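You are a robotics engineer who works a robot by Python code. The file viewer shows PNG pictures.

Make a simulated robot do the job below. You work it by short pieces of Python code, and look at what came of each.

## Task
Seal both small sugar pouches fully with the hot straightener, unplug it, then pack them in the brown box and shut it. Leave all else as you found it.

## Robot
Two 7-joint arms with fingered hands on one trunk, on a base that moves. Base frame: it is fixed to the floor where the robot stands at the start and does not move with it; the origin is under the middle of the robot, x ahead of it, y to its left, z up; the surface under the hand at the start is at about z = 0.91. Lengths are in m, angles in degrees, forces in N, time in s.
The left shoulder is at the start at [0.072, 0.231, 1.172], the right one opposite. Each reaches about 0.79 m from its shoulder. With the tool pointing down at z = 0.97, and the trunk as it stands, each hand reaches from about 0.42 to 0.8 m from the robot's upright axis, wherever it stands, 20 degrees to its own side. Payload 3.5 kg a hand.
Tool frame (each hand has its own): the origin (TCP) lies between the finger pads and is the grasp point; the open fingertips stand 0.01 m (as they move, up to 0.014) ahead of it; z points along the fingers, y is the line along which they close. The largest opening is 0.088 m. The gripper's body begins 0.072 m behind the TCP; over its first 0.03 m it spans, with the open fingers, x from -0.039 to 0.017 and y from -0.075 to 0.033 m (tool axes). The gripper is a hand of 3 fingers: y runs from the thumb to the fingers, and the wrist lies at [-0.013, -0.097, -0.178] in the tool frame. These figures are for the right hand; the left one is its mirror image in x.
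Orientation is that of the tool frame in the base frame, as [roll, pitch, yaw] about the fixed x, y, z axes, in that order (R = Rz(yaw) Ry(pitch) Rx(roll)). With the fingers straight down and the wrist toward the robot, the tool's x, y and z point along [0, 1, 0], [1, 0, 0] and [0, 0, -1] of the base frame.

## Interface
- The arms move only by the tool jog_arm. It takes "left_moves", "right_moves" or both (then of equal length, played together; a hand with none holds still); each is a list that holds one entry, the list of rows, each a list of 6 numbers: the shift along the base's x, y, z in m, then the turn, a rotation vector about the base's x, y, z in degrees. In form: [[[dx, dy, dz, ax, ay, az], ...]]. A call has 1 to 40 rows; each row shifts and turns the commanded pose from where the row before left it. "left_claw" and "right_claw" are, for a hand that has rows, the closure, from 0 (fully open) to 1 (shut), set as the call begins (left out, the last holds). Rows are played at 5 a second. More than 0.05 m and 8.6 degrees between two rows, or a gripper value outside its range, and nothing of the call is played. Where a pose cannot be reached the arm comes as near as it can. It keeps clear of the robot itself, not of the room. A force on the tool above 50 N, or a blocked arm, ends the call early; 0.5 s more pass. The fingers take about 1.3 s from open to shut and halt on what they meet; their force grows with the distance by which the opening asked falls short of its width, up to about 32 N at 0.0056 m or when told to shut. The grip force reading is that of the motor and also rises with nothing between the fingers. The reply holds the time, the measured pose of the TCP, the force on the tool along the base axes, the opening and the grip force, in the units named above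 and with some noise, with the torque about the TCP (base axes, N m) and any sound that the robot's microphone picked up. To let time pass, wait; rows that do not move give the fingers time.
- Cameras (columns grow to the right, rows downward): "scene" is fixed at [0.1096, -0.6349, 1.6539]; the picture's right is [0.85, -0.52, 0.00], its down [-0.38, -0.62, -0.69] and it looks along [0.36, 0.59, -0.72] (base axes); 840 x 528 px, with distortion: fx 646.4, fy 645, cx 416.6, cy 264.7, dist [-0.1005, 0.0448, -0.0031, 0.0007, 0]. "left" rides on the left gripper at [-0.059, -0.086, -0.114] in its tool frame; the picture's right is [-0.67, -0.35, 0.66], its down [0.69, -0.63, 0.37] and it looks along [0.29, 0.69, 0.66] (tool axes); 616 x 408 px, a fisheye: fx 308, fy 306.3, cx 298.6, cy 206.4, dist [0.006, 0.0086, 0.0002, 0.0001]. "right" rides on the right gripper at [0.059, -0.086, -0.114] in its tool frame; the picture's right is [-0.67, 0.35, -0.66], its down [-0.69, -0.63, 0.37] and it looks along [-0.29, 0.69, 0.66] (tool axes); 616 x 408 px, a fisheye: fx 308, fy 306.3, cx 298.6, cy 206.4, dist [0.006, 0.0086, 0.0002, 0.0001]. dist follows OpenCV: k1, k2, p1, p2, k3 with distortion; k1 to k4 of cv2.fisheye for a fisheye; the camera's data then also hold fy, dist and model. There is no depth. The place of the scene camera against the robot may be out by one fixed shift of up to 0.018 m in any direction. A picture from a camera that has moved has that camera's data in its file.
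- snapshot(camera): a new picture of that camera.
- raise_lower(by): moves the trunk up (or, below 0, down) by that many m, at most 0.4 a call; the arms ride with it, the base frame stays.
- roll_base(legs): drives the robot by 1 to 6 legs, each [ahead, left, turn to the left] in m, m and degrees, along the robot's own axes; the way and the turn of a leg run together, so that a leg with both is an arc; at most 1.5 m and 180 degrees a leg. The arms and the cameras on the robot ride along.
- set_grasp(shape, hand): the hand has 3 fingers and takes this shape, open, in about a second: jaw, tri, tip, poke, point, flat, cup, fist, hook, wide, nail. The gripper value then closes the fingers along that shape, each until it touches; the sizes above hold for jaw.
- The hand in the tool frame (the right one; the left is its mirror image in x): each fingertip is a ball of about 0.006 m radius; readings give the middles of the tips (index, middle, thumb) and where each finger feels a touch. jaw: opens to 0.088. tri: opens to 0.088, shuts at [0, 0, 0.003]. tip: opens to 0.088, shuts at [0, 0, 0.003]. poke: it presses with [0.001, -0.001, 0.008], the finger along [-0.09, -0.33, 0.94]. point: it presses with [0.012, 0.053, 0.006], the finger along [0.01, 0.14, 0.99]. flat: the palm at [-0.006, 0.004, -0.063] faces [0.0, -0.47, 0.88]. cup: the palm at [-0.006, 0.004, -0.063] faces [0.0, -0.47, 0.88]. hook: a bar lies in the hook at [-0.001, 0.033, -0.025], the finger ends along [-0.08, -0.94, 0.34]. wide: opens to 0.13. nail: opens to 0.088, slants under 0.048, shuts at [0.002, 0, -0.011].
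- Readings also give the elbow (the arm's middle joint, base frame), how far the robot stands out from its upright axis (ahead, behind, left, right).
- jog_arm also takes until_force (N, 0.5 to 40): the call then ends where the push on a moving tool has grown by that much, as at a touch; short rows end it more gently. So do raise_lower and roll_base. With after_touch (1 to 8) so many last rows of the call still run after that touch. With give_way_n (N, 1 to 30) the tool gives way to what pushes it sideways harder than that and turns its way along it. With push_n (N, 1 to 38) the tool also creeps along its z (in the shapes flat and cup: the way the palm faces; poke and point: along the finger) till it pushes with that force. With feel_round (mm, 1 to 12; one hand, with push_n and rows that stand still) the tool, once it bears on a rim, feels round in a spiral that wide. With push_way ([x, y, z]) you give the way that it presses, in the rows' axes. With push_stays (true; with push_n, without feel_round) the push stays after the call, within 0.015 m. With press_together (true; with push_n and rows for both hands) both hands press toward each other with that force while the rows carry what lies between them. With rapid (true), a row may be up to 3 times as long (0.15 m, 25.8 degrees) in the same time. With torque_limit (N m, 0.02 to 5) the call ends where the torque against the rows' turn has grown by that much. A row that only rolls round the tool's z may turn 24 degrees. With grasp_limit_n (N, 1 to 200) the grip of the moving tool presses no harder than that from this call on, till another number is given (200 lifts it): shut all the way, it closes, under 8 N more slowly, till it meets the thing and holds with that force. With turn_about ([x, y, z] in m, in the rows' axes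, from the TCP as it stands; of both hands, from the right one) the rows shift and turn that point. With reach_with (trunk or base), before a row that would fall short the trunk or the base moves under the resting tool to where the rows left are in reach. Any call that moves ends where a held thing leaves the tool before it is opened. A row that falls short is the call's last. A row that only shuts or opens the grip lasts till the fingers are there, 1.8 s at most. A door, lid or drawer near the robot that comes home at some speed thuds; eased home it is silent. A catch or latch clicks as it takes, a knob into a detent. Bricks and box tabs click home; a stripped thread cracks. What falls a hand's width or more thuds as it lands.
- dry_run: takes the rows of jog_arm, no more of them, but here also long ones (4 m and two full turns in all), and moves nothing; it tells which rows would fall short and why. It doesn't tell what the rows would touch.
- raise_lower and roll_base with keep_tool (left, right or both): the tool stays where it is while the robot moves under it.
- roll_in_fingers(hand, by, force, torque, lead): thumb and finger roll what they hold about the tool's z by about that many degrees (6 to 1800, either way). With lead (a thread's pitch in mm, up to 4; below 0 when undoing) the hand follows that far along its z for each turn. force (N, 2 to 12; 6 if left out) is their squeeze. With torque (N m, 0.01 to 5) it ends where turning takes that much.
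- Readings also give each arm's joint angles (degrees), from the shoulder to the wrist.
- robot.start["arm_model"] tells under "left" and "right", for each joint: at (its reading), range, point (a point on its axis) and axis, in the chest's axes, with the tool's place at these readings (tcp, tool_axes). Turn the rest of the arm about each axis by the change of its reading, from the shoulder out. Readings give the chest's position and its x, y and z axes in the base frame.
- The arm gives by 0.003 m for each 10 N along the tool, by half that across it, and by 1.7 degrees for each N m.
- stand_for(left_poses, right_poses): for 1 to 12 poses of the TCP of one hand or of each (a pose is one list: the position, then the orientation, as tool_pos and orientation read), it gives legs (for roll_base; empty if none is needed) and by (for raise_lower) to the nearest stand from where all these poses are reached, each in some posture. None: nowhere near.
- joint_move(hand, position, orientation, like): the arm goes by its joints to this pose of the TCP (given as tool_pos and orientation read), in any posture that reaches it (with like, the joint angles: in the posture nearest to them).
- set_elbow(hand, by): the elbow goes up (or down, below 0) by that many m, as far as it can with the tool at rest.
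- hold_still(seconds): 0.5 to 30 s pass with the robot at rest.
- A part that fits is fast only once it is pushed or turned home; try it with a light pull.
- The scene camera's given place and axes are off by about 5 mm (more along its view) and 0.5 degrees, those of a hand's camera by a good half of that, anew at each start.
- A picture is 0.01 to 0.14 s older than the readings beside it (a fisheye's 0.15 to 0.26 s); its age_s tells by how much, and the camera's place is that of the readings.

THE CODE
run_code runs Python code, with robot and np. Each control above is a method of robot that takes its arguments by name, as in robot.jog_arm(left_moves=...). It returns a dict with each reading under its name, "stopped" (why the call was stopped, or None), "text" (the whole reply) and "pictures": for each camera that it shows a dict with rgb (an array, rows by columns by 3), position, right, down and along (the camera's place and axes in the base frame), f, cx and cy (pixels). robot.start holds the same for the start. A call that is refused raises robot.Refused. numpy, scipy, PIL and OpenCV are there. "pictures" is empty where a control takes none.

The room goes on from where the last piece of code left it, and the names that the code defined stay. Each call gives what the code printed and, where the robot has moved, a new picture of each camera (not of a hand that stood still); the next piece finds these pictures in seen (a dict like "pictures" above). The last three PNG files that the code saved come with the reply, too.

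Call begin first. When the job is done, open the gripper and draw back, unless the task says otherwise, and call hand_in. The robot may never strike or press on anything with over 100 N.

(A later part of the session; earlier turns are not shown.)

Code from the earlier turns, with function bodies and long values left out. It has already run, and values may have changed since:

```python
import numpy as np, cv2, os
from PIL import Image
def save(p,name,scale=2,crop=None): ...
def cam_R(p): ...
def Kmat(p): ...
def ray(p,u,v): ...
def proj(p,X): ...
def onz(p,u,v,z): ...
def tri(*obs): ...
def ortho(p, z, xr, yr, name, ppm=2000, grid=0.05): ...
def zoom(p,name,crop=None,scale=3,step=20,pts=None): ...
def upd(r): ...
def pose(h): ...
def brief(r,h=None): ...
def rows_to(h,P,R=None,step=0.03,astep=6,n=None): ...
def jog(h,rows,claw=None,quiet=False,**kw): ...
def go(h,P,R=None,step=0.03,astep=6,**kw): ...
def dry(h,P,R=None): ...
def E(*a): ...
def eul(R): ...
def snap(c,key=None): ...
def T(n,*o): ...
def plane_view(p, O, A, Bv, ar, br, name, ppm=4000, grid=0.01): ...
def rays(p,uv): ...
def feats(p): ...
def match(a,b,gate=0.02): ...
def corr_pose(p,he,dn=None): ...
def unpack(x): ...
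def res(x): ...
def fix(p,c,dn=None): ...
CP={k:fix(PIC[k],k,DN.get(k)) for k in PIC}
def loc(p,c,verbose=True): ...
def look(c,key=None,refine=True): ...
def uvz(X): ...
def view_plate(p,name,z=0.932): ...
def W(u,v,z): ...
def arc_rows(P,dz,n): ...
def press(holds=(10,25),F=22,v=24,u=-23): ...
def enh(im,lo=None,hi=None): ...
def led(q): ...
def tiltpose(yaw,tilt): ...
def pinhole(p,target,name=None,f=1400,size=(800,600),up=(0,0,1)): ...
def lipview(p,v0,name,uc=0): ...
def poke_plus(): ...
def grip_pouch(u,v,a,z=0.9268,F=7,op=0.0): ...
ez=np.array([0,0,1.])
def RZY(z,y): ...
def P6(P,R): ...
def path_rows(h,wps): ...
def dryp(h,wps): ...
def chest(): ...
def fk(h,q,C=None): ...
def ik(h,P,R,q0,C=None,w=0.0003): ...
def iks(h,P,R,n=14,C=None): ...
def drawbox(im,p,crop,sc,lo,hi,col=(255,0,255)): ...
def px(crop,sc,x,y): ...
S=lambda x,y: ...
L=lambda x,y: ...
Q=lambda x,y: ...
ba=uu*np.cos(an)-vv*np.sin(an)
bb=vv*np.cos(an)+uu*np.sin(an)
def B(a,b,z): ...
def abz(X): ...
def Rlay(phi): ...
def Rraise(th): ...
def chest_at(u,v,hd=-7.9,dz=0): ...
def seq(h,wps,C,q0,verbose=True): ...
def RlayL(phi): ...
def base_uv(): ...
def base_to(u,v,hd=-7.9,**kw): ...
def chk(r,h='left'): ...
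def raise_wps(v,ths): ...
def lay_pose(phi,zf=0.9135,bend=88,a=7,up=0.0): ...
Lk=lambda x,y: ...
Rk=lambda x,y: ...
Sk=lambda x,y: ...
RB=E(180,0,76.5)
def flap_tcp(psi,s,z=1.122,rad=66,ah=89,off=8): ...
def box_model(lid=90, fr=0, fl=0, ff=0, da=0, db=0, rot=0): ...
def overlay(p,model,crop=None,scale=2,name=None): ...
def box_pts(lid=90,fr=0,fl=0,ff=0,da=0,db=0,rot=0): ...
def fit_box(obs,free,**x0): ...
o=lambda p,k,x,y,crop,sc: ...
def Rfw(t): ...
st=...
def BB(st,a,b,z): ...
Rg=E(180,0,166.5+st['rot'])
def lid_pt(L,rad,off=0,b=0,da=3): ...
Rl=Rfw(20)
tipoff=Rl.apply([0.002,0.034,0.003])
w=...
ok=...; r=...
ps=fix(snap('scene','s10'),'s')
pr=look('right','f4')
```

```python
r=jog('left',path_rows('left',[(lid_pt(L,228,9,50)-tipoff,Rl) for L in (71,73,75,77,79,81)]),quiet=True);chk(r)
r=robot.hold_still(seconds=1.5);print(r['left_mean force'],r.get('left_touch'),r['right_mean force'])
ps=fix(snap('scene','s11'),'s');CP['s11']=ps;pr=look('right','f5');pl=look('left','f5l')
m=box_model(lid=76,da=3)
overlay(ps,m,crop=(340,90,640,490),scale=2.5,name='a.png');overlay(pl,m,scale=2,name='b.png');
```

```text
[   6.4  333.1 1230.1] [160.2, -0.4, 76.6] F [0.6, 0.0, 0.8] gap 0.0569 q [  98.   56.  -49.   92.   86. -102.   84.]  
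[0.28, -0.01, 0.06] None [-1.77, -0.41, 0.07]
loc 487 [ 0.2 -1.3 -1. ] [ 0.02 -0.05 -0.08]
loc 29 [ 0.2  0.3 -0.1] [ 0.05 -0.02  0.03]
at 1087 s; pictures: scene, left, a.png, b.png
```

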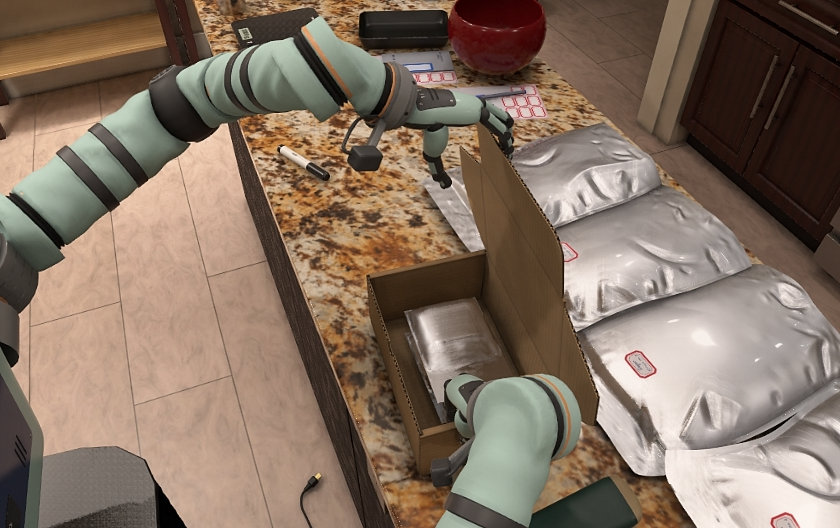

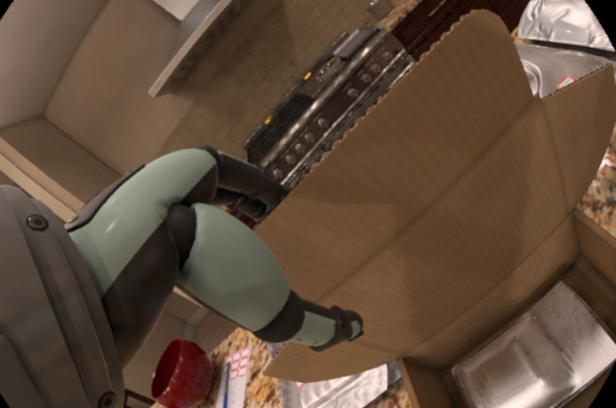

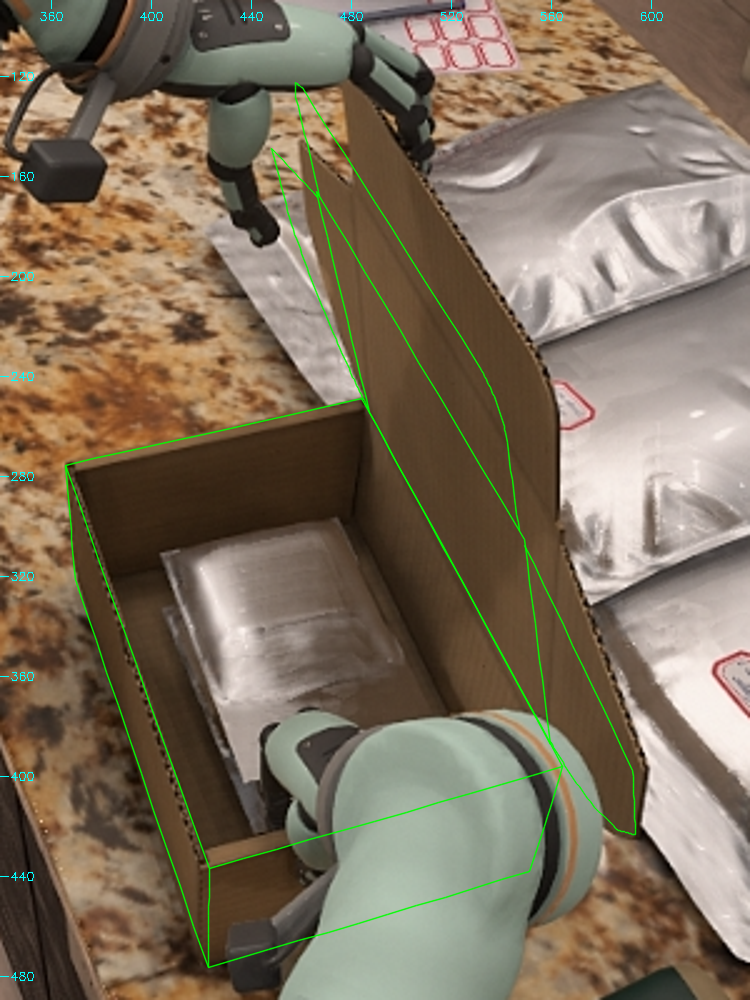

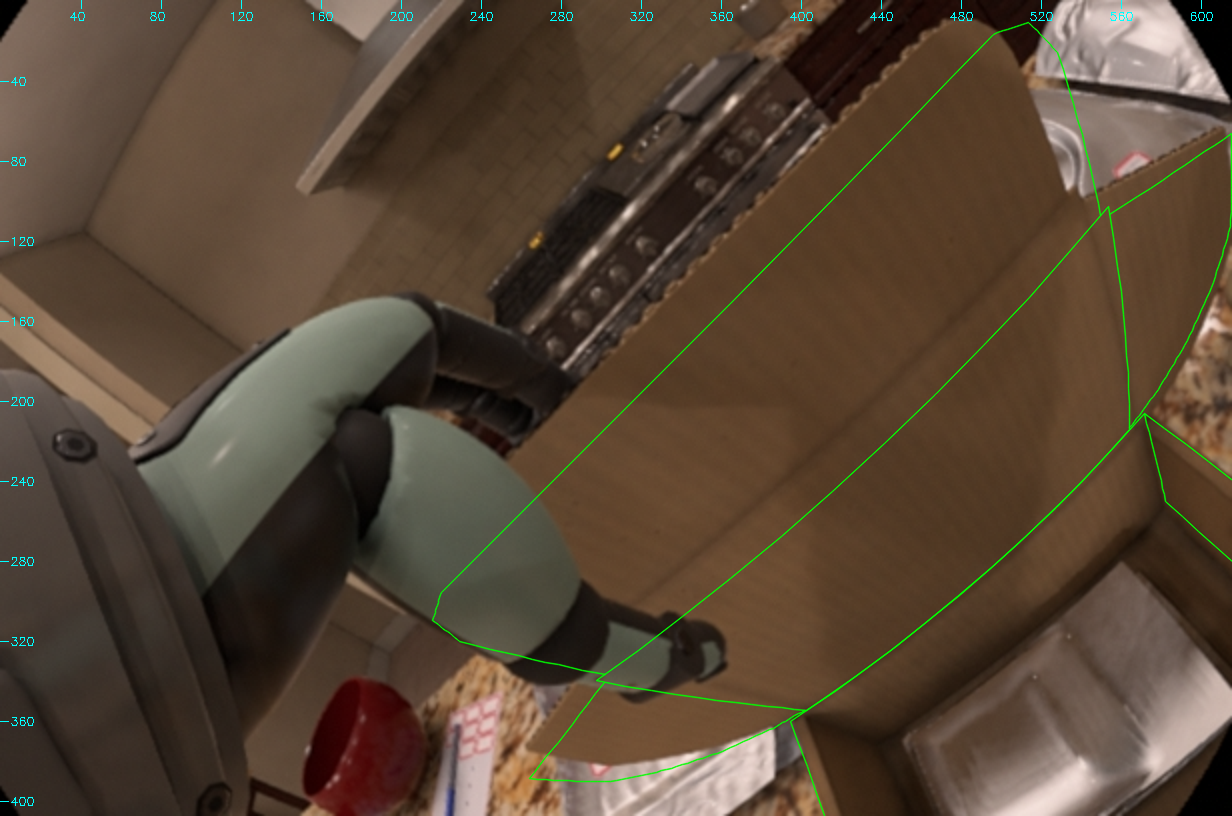

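```python
r=jog('left',path_rows('left',[(lid_pt(L,228,9,50)-tipoff,Rl) for L in (83,85,87,89,91,93)]),quiet=True);chk(r)
r=robot.hold_still(seconds=2.0);print(r['left_mean force'],r.get('left_touch'),r['right_mean force'])
ps=fix(snap('scene','s12'),'s');CP['s12']=ps
m=box_model(lid=85,da=3)
overlay(ps,m,crop=(340,90,640,490),scale=2.5,name='a.png');
```

```text
[  55.4  327.6 1228.5] [160.1, 0.3, 76.1] F [0.8, -0.2, 0.6] gap 0.0569 q [ 99.  50. -49.  79.  81. -94.  74.]  
[0.05, 0.02, 0.15] None [-0.88, -0.23, 0.14]
at 1091 s; pictures: scene, left, a.png
```

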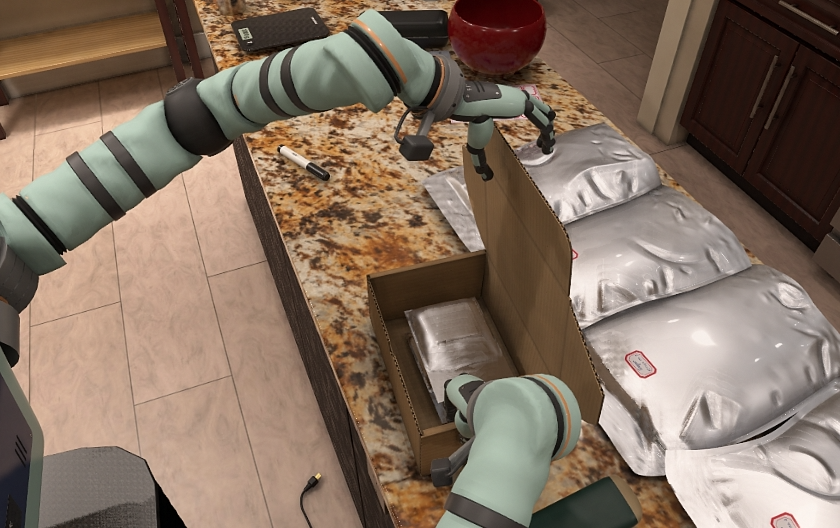

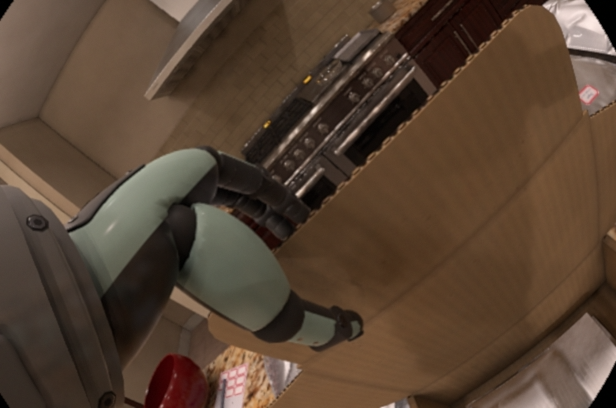

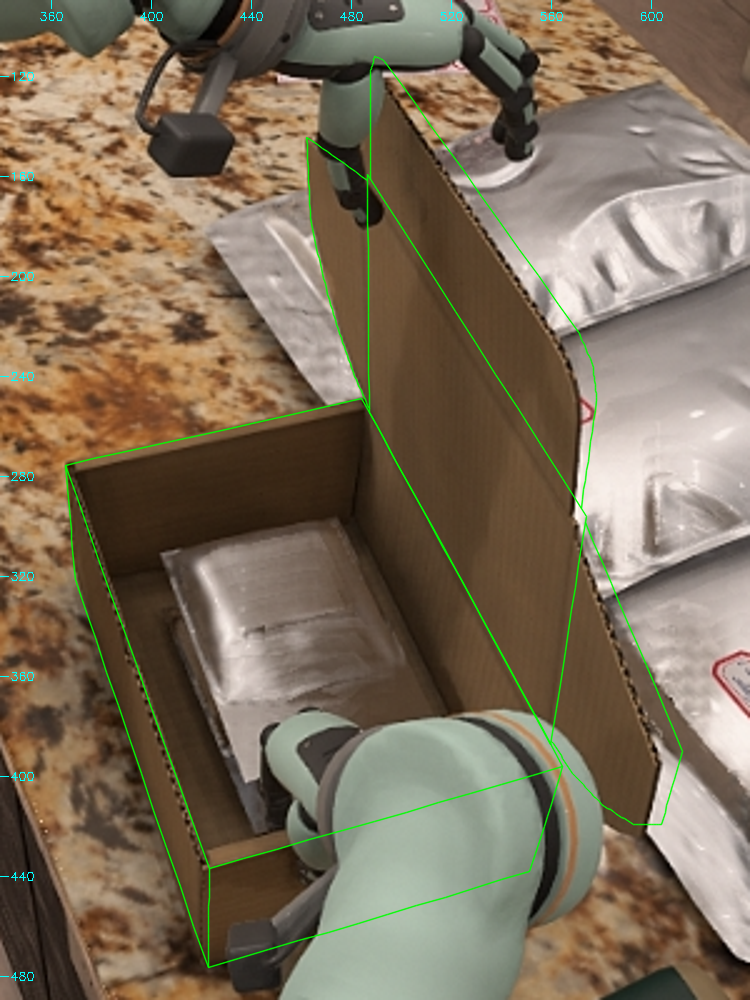

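```python
def flap_pt(s,psi,lid,h=90,rad=70,off=8,da=3,db=0):
    L=np.radians(lid);e=np.array([-np.cos(L),0,np.sin(L)]);n=np.array([-np.sin(L),0,-np.cos(L)]);y=np.array([0,1.,0]);p=np.radians(psi)
    d=s*y*np.cos(p)+n*np.sin(p);out=s*y*np.sin(p)-n*np.cos(p)
    X=np.array([86.5+da,db,1011.])+s*116.5*y+h*e+rad*d+off*out
    return B(X[0],X[1],X[2]/1000)
def Rside(s,t=35):
    f=np.radians(t);return RZY(-s*np.sin(f)*bb-np.cos(f)*ez,ba)
RsL=Rside(1);toL=RsL.apply([-0.005,0.032,0.003])
r=go('left',pose('left')[0]-ba*0.012+ez*0.065,Rl,step=0.006,quiet=True,until_force=3);chk(r)
w=[(B(-10,200,1.28),RB),(flap_pt(1,0,83.5,rad=125,h=110,off=16)-toL,RsL),(flap_pt(1,0,83.5,off=16)-toL,RsL)]
r=dryp('left',w+[(flap_pt(1,p,83.5)-toL,RsL) for p in (30,60,90,115)])
if 'every row' in r['text']:
    r=go('left',*w[0],step=0.015,astep=5,quiet=True,claw=0.4);chk(r)
    r=go('left',*w[1],step=0.012,astep=4,quiet=True);chk(r)
    r=go('left',*w[2],step=0.005,quiet=True,until_force=2.5);ok=chk(r)
```

```text
[  43.1  328.3 1293.8] [159.9, -0.2, 76.7] F [0.1, -0.2, 0.4] gap 0.0569 q [ 107.   49.  -47.   72.   86. -101.   72.]  
every row is in reach
left fingertips at the last pose, as now bent (base frame): [[0.441, -0.133, 1.093], [0.444, -0.123, 1.084], [0.375, -0.113, 1.091]]
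[ -17.8  489.9 1280.6] [179.9, 0.2, 76.6] F [-0.6, 0.8, 0.0] gap 0.0522 q [ 104.   67.  -45.   71.  118. -121.   66.]  
[  56.8  526.3 1122. ] [-180.0, 34.9, 76.6] F [-0.2, 0.7, -0.9] gap 0.0522 q [ 74.  64. -28.  56. 120. -87.  40.]  
[  54.8  474.6 1101.4] [-180.0, 34.9, 76.1] F [0.0, 0.6, -0.4] gap 0.0522 q [ 72.  62. -30.  65. 115. -81.  46.]
at 1104 s; pictures: scene, left
```

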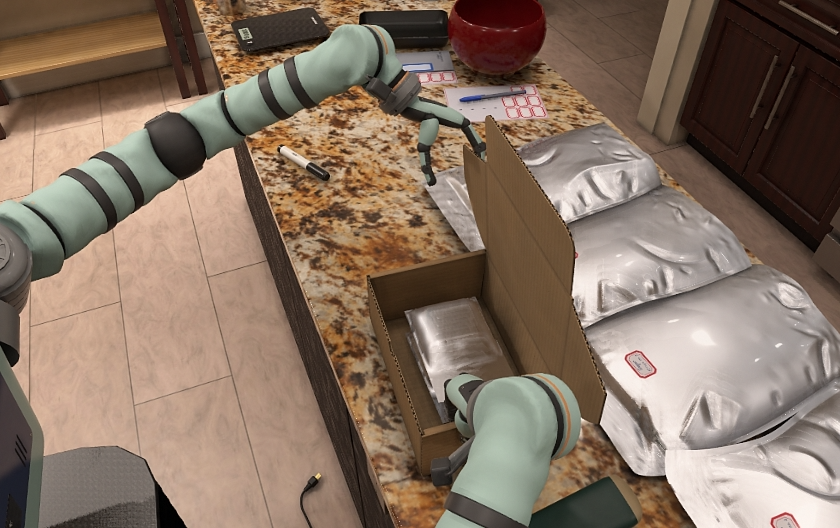

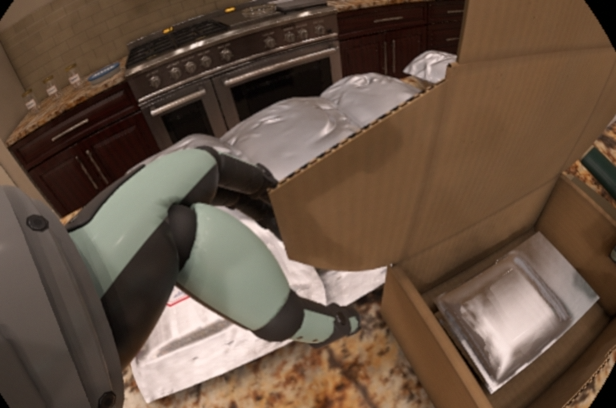

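```python
for ps_ in (np.arange(0,26,3.0),np.arange(28,53,3.0)):
    r=jog('left',path_rows('left',[(flap_pt(1,p,83.5-min(p,20)*0.25)-toL,RsL) for p in ps_]),quiet=True,until_force=5);ok=chk(r)
    r=robot.hold_still(seconds=1.0);print(r['left_mean force'],r.get('left_touch'),r['right_mean force'])
    if not ok: break
ps=fix(snap('scene'),'s');pl=look('left','f6l');pr=look('right','f6')
m=box_model(lid=78,fl=50,da=3)
overlay(ps,m,crop=(340,90,640,490),scale=2.5,name='a.png');overlay(pl,m,scale=2,name='b.png');
```

```text
[   9.   475.3 1093.5] [-180.0, 34.9, 76.8] F [1.6, 0.5, 0.3] gap 0.0525 q [ 63.  70. -28.  81. 115. -77.  53.]  
[1.93, 0.99, 0.21] [[-0.006, 0.0284, 0.0058], None, None] [-0.95, -0.46, 0.06]
[ -18.1  461.4 1089.6] [-179.7, 35.5, 76.7] F [1.2, 2.8, 0.3] gap 0.053 q [ 58.  73. -27.  91. 114. -74.  58.]  
[1.46, 1.1, -0.15] [[-0.0068, 0.0299, 0.0066], None, None] [-0.95, -1.16, 0.09]
loc 274 [0.6 1.  0.7] [ 0.09 -0.03  0.02]
loc 501 [0.2 0.3 0.3] [ 0.04 -0.05 -0.09]
at 1111 s; pictures: scene, left, a.png, b.png
```

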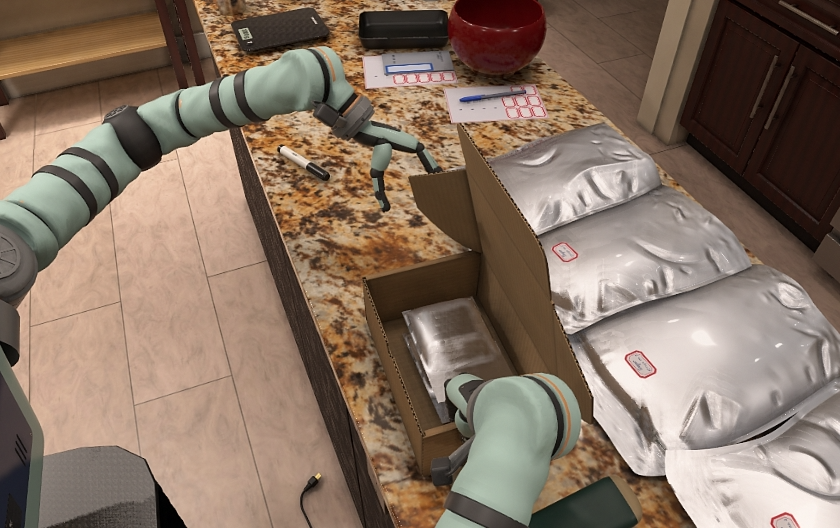

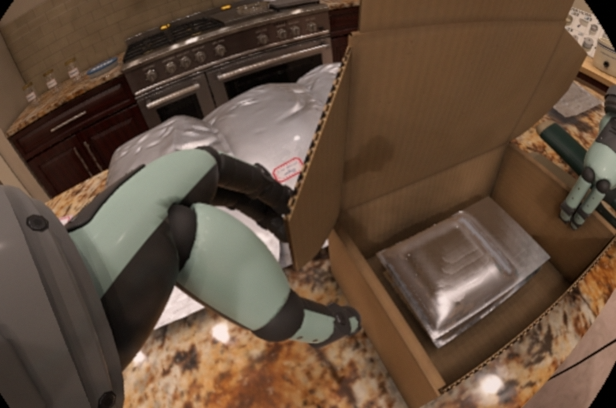

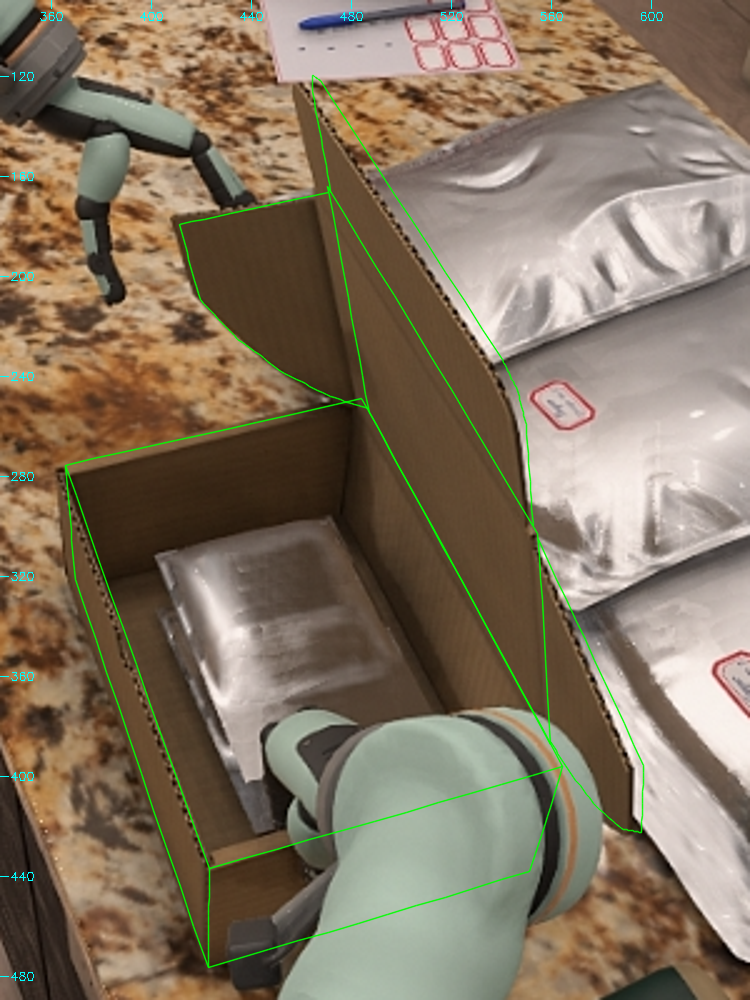

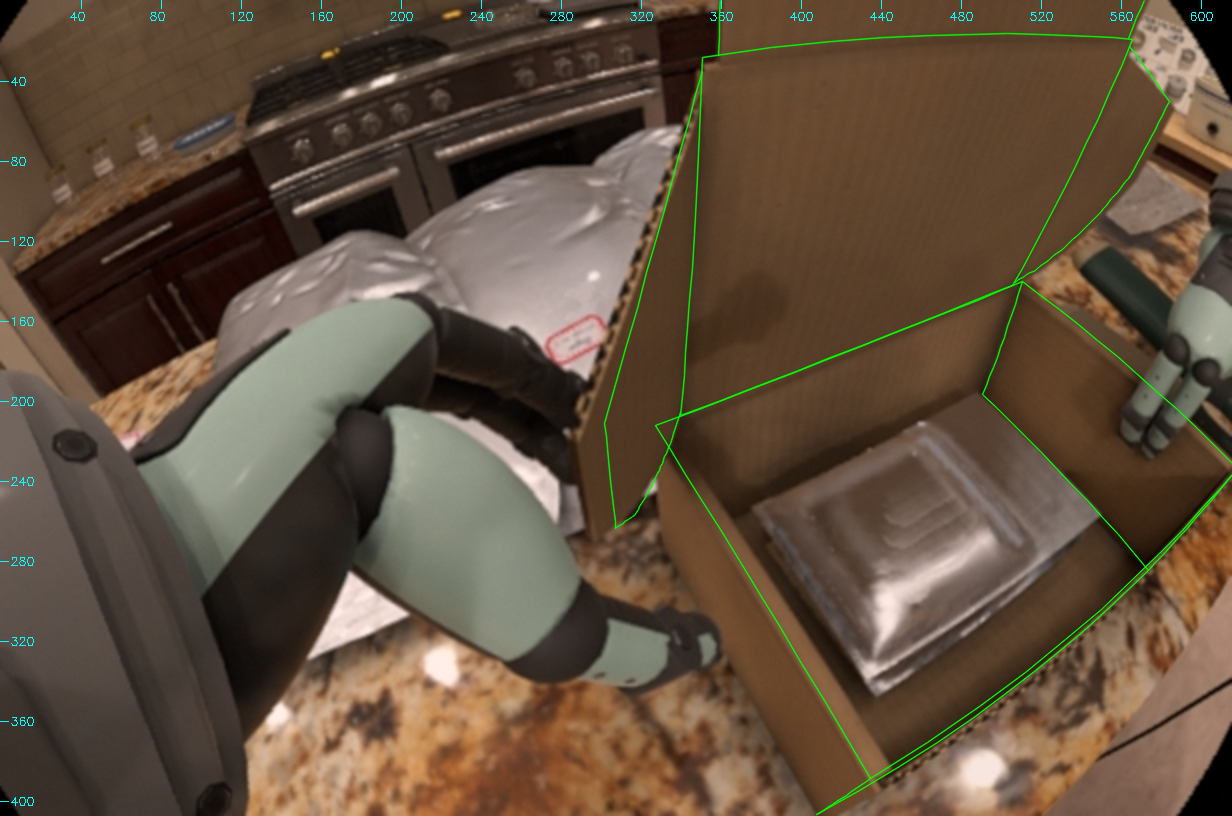

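```python
for ps_ in (np.arange(55,89,3.0),np.arange(91,122,3.0)):
    r=jog('left',path_rows('left',[(flap_pt(1,p,78.5+max(0,p-55)*0.08,da=0)-toL,RsL) for p in ps_]),quiet=True,until_force=5);ok=chk(r)
    r=robot.hold_still(seconds=1.0);print(r['left_mean force'],r.get('left_touch'),r['right_mean force'])
    if not ok: break
r=robot.hold_still(seconds=4.0);print(r['left_mean force'])
ps=fix(snap('scene'),'s');pl=look('left','f7l')
m=box_model(lid=84,fl=115,da=1)
overlay(ps,m,crop=(340,90,640,490),scale=2.5,name='a.png');overlay(pl,m,scale=2,name='b.png');
```

```text
[ -42.2  422.5 1088.5] [179.5, 34.9, 76.3] F [0.9, 1.2, -0.4] gap 0.052 q [ 58.  74. -28. 100. 108. -71.  68.]  
[0.89, 1.18, 0.32] [[-0.0078, 0.0341, 0.0102], None, None] [0.15, -1.25, 0.07]
[ -37.4  382.2 1093.1] [-179.9, 34.9, 76.3] F [-0.4, 1.9, 0.6] gap 0.052 q [ 64.  69. -32. 100. 104. -73.  74.]  
[-0.32, 1.35, 0.28] [[-0.0077, 0.0347, 0.01], None, None] [0.48, -1.31, -0.04]
[-0.32, 1.15, 0.24]
loc 265 [-0.   0.1  2. ] [ 0.1  -0.04  0.06]
at 1122 s; pictures: scene, left, a.png, b.png
```

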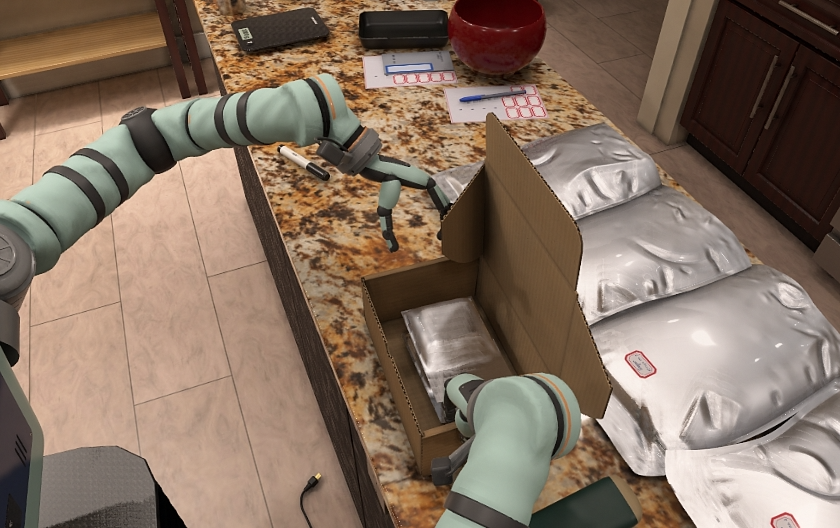

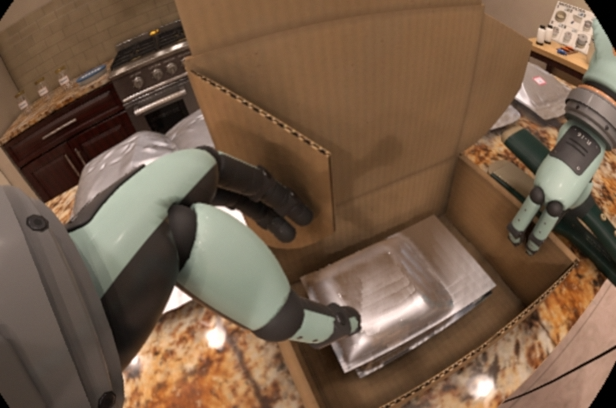

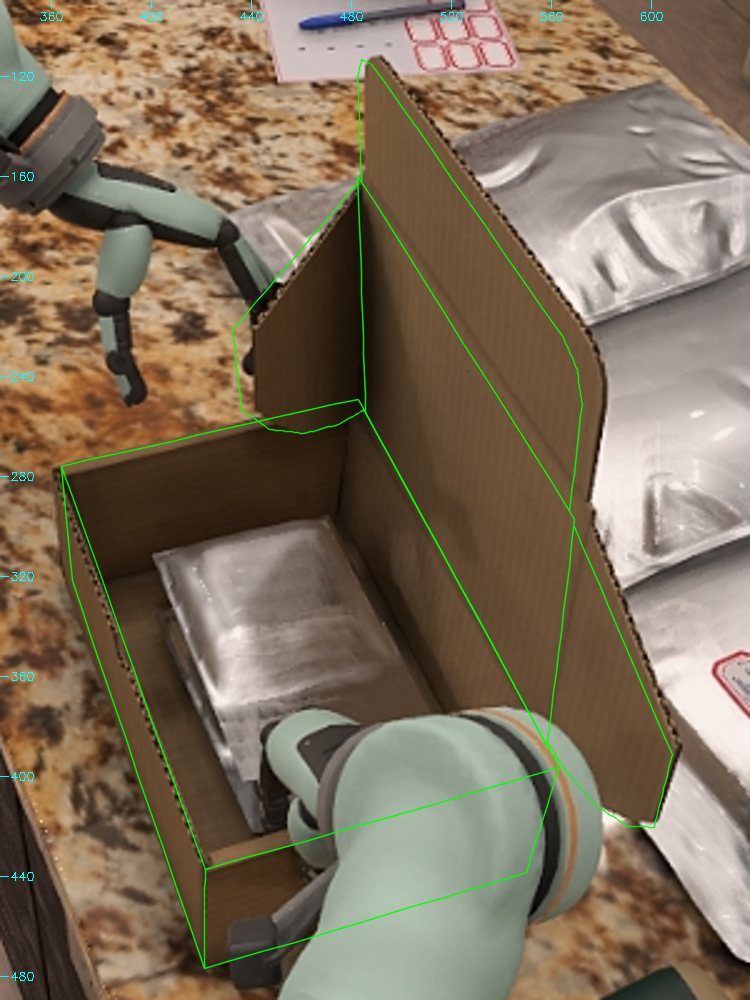

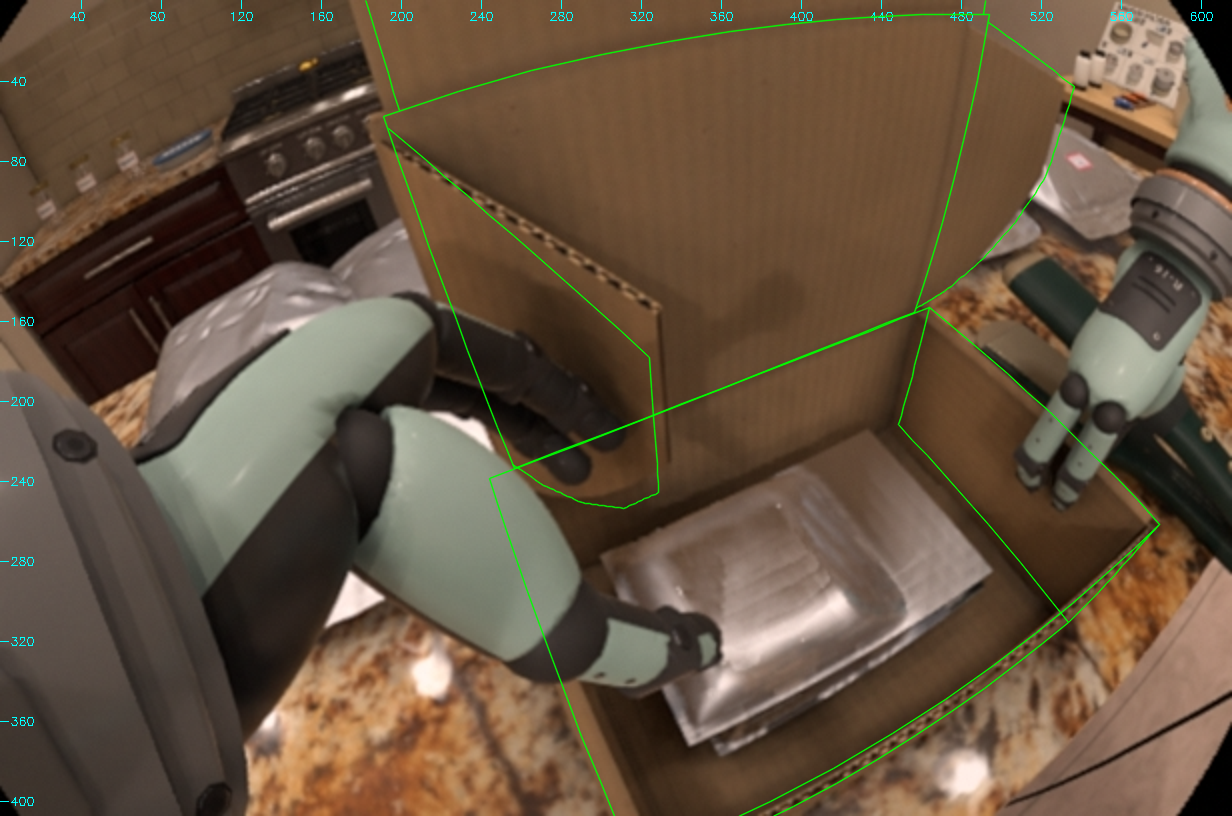

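```python
ims=[]
for ps_ in (np.arange(118,99,-3.0),np.arange(97,84,-3.0),np.arange(82,69,-3.0)):
    r=jog('left',path_rows('left',[(flap_pt(1,p,85,da=0)-toL,RsL) for p in ps_]),quiet=True);ok=chk(r)
    r=robot.hold_still(seconds=1.5);print(r['left_mean force'],r.get('left_touch'),r['right_mean force'])
    ps=fix(snap('scene'),'s');ims.append(overlay(ps,box_model(lid=87,fl=90,da=1,rot=1.2),crop=(350,100,560,330),scale=2.3))
Image.fromarray(np.hstack(ims)).save('a.png')
```

```text
[ -38.   408.4 1093.3] [-179.7, 34.9, 76.9] F [-0.6, -0.1, 0.2] gap 0.0532 q [ 62.  72. -30.  99. 107. -72.  70.]  
[0.12, 0.26, -0.03] None [-1.02, -0.37, 0.08]
[ -36.3  426.7 1094.8] [179.8, 35.1, 76.1] F [-1.3, 0.1, -0.1] gap 0.0522 q [ 60.  74. -29.  98. 110. -72.  66.]  
[-0.01, 0.12, -0.11] None [-0.07, -0.71, 0.11]
[ -27.3  442.7 1095.4] [179.8, 35.3, 76.5] F [0.3, 0.3, 0.0] gap 0.0522 q [ 60.  74. -28.  95. 112. -72.  63.]  
[-0.04, 0.06, 0.23] None [-0.52, -0.28, 0.0]
at 1132 s; pictures: scene, left, a.png
```

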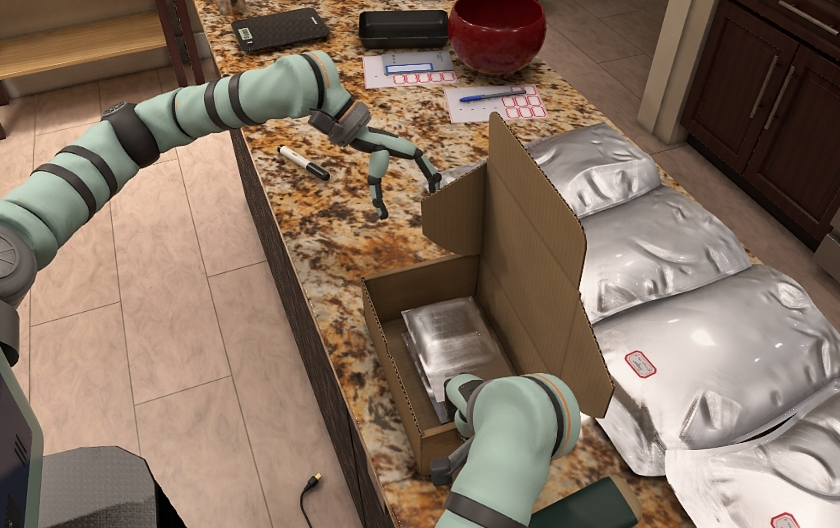

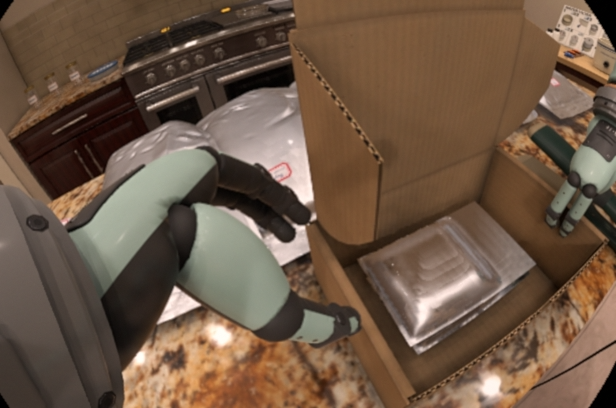

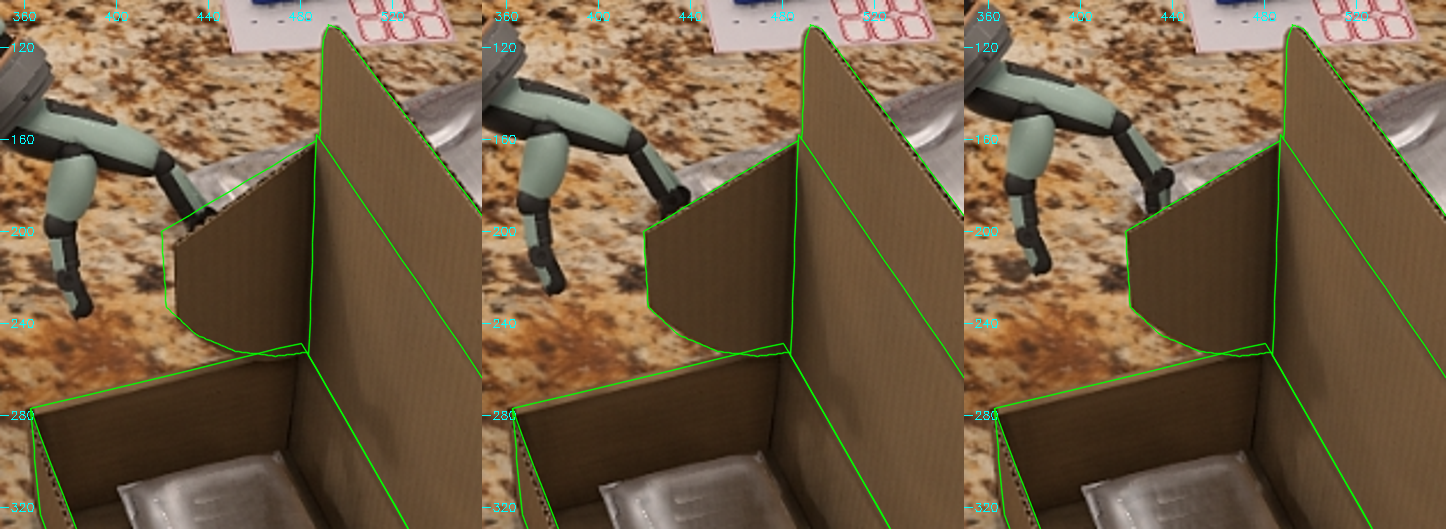

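```python
r=jog('left',path_rows('left',[(flap_pt(1,p,87,da=0)-toL,RsL) for p in np.arange(76,138,4.0)]),quiet=True,until_force=5);ok=chk(r)
r=robot.hold_still(seconds=4.0);print(r['left_mean force'],r.get('left_touch'))
ims=[overlay(fix(snap('scene'),'s'),box_model(lid=88,fl=135,da=1,rot=1.2),crop=(350,100,560,330),scale=2.3)]
r=jog('left',path_rows('left',[(flap_pt(1,p,87,da=0)-toL,RsL) for p in np.arange(132,69,-4.0)]),quiet=True);ok=chk(r)
for t in (1.0,8.0):
    r=robot.hold_still(seconds=t)
    ims.append(overlay(fix(snap('scene'),'s'),box_model(lid=88,fl=100,da=1,rot=1.2),crop=(350,100,560,330),scale=2.3))
Image.fromarray(np.hstack(ims)).save('a.png')
```

```text
[ -25.5  365.1 1098. ] [-179.7, 34.5, 76.9] F [-0.6, 1.7, 0.8] gap 0.0525 q [ 68.  66. -35.  97. 102. -74.  76.]  
[-0.23, 1.3, 0.07] [[-0.0091, 0.0379, 0.0038], None, None]
[ -26.7  441.9 1096.3] [-179.9, 35.4, 76.3] F [0.6, -0.2, -0.8] gap 0.0529 q [ 60.  74. -29.  94. 113. -72.  62.]
at 1152 s; pictures: scene, a.png
```

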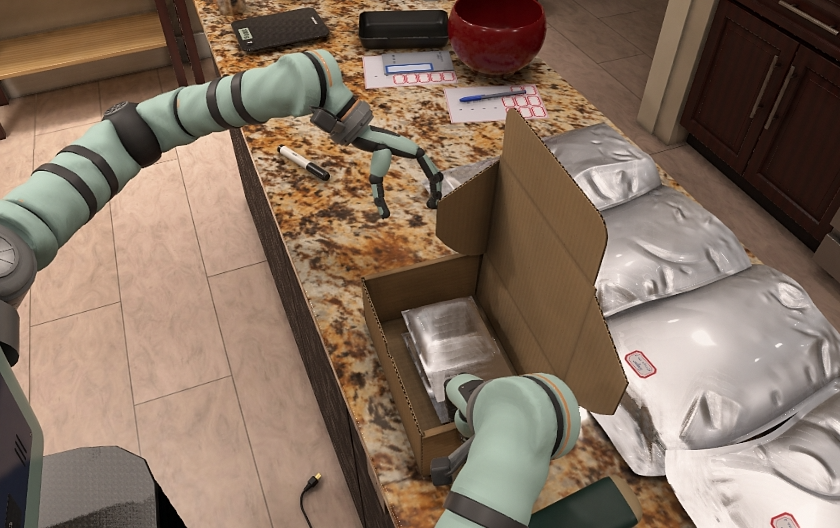

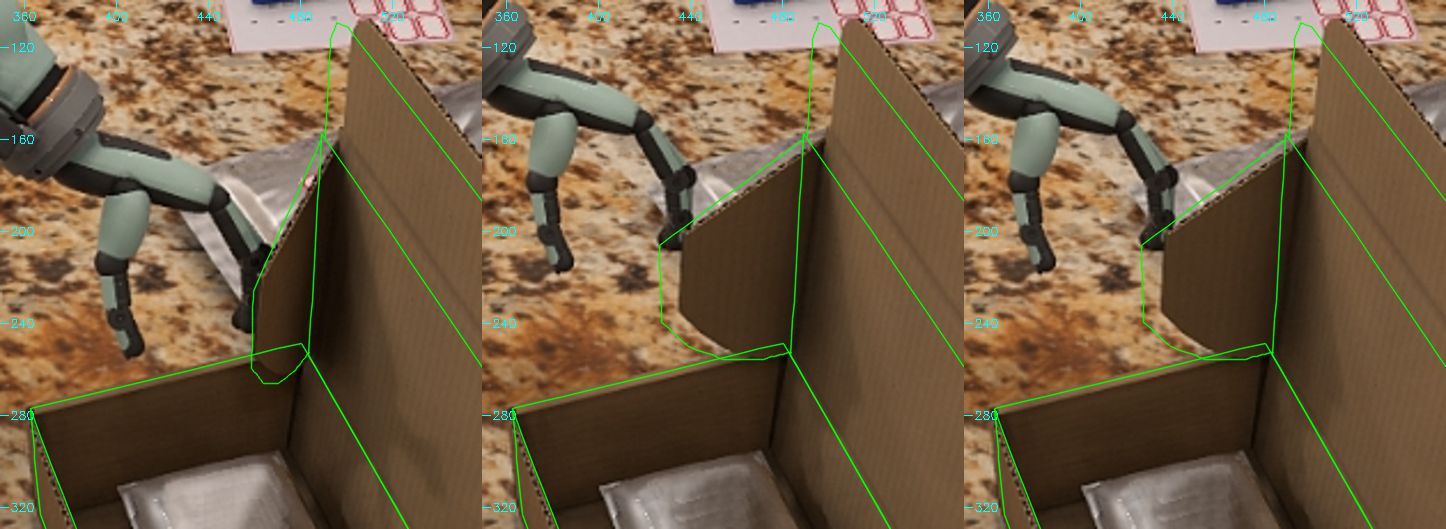

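```python
r=go('left',B(-60,200,1.12),RsL,step=0.01,quiet=True);chk(r)
r=go('left',B(-110,60,1.10),RB,step=0.015,astep=4,quiet=True,claw=0.62);chk(r)
robot.hold_still(seconds=0.5)
pl=look('left','f8l');ps=fix(snap('scene','s13'),'s');CP['s13']=ps
overlay(pl,box_model(lid=93,fl=98,fr=3,da=0.5,db=0,rot=1.2),scale=2,name='b.png');
```

```text
[ -65.8  493.7 1120.1] [179.6, 34.9, 76.1] F [0.4, 0.6, 0.7] gap 0.0529 q [ 52.  85. -21.  99. 123. -72.  57.]  
[-129.3  358.7 1099.4] [180.0, -0.2, 76.6] F [-0.7, 0.2, -0.7] gap 0.0333 q [  89.   69.  -52.  122.  107. -111.  107.]  
loc 694 [-0.8  0.7 -0.2] [0.15 0.03 0.1 ]
at 1158 s; pictures: scene, left, b.png
```

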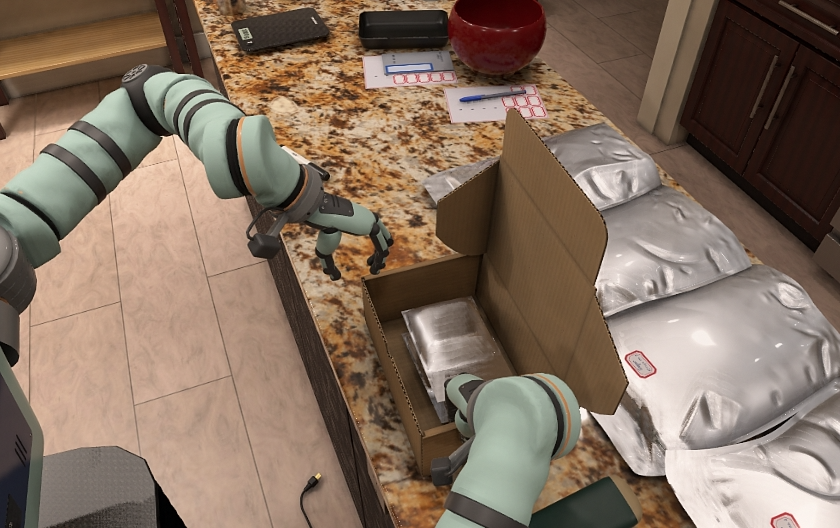

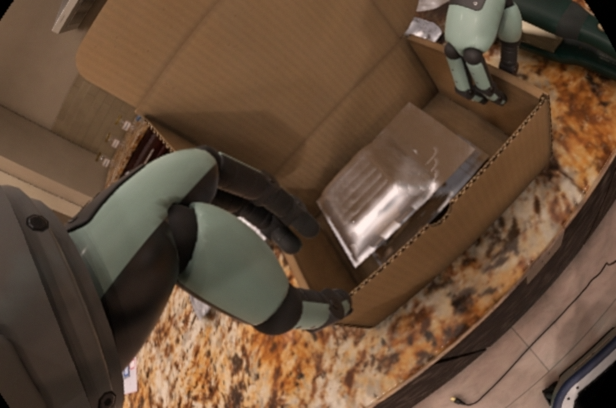

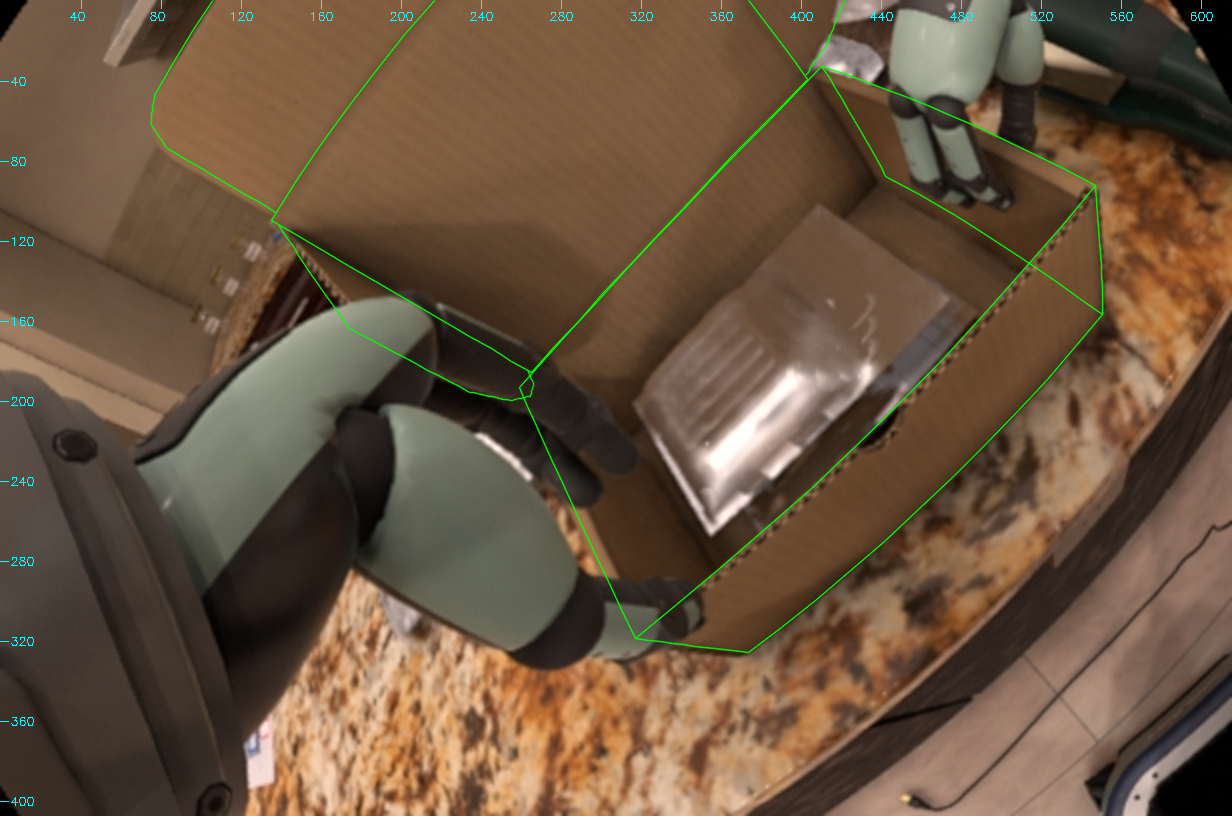

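```python
r=go('left',B(-86,40,1.05),E(180,0,77.7),step=0.01,quiet=True,claw=0.68);chk(r)
r=go('left',B(-86.5,40,0.992),E(180,0,77.7),step=0.005,quiet=True,until_force=2.5);ok=chk(r)
if ok:
    r=jog('right',[[0]*6]*4,claw=0.62,quiet=True);chk(r,'right')
    r=jog('left',[[0]*6]*6,claw=1.0,grasp_limit_n=28,quiet=True);chk(r);print(r.get('left_touch'),r['left_mean force'])
    P,R=pose('right')
    r=go('right',P+ez*0.06,R,step=0.008,quiet=True,until_force=3);chk(r,'right')
    RsR=Rside(-1);toR=RsR.apply([0.005,0.032,0.003])
    w=[(B(-60,-250,1.12),E(180,0,120)),(B(0,-270,1.12),RsR),(flap_pt(-1,3,93,rad=125,h=110,off=16,da=3)-toR,RsR),(flap_pt(-1,3,93,off=16,da=3)-toR,RsR)]
    r=dryp('right',w+[(flap_pt(-1,p,87)-toR,RsR) for p in (30,60,90,135)])
    if 'every row' in r['text']:
        r=go('right',*w[0],step=0.015,astep=5,quiet=True,claw=0.4);chk(r,'right')
        r=go('right',*w[1],step=0.015,astep=5,quiet=True);chk(r,'right')
        r=go('right',*w[2],step=0.012,astep=4,quiet=True);chk(r,'right')
        r=go('right',*w[3],step=0.005,quiet=True,until_force=2.5);ok=chk(r,'right')
```

```text
[-110.1  337.2 1050. ] [-179.9, -0.2, 77.7] F [-0.1, 0.1, -0.8] gap 0.0298 q [  83.   62.  -55.  118.   97. -110.  108.]  
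[-109.3  334.9  992.1] [179.8, 0.1, 77.7] F [-0.3, 0.4, 0.5] gap 0.0298 q [  76.   60.  -57.  120.   86. -105.  108.]  
[-74.6 167.3 989.7] [179.8, 0.1, 167.0] F [0.0, -0.3, 0.0] gap 0.0319 q [  76.   27.  -36.   71.  117. -101.  -11.]  
[-109.6  334.7  992. ] [179.8, 0.1, 77.7] F [-1.2, -0.3, -0.8] gap 0.0015 q [  76.   60.  -57.  120.   86. -105.  108.]  
[[-0.0054, -0.0005, 0.0019], [0.0048, 0.0, 0.001], [-0.0001, -0.003, 0.0028]] [-0.47, 0.28, 0.18]
[ -74.2  167.4 1049.6] [179.8, 0.1, 167.0] F [-0.2, -0.3, -0.2] gap 0.0319 q [  82.   29.  -36.   69.  124. -106.   -6.]  
every row is in reach
right fingertips at the last pose, as now bent (base frame): [[0.407, -0.298, 1.097], [0.404, -0.309, 1.089], [0.361, -0.291, 1.095]]
[-110.9   44.4 1117.9] [-180.0, 0.3, 120.0] F [-0.6, 0.8, 0.0] gap 0.0526 q [ 80.  58. -37. 100. 114. -99.  44.]  
[ -54.5   18.7 1121.3] [-179.4, -35.2, 76.1] F [-0.6, 0.3, 0.7] gap 0.0526 q [ 72.  61. -33.  96. 102. -81.  82.]  
[  22.5   36.  1119.7] [-179.8, -34.8, 76.5] F [-0.1, -0.1, -0.2] gap 0.0526 q [ 80.  48. -36.  73.  98. -80.  70.]  
[  28.3   89.7 1100.1] [179.7, -35.2, 76.7] F [-0.2, 0.5, -0.3] gap 0.0526 q [ 81.  42. -39.  74.  91. -76.  75.]
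at 1180 s; pictures: scene, right, left
```

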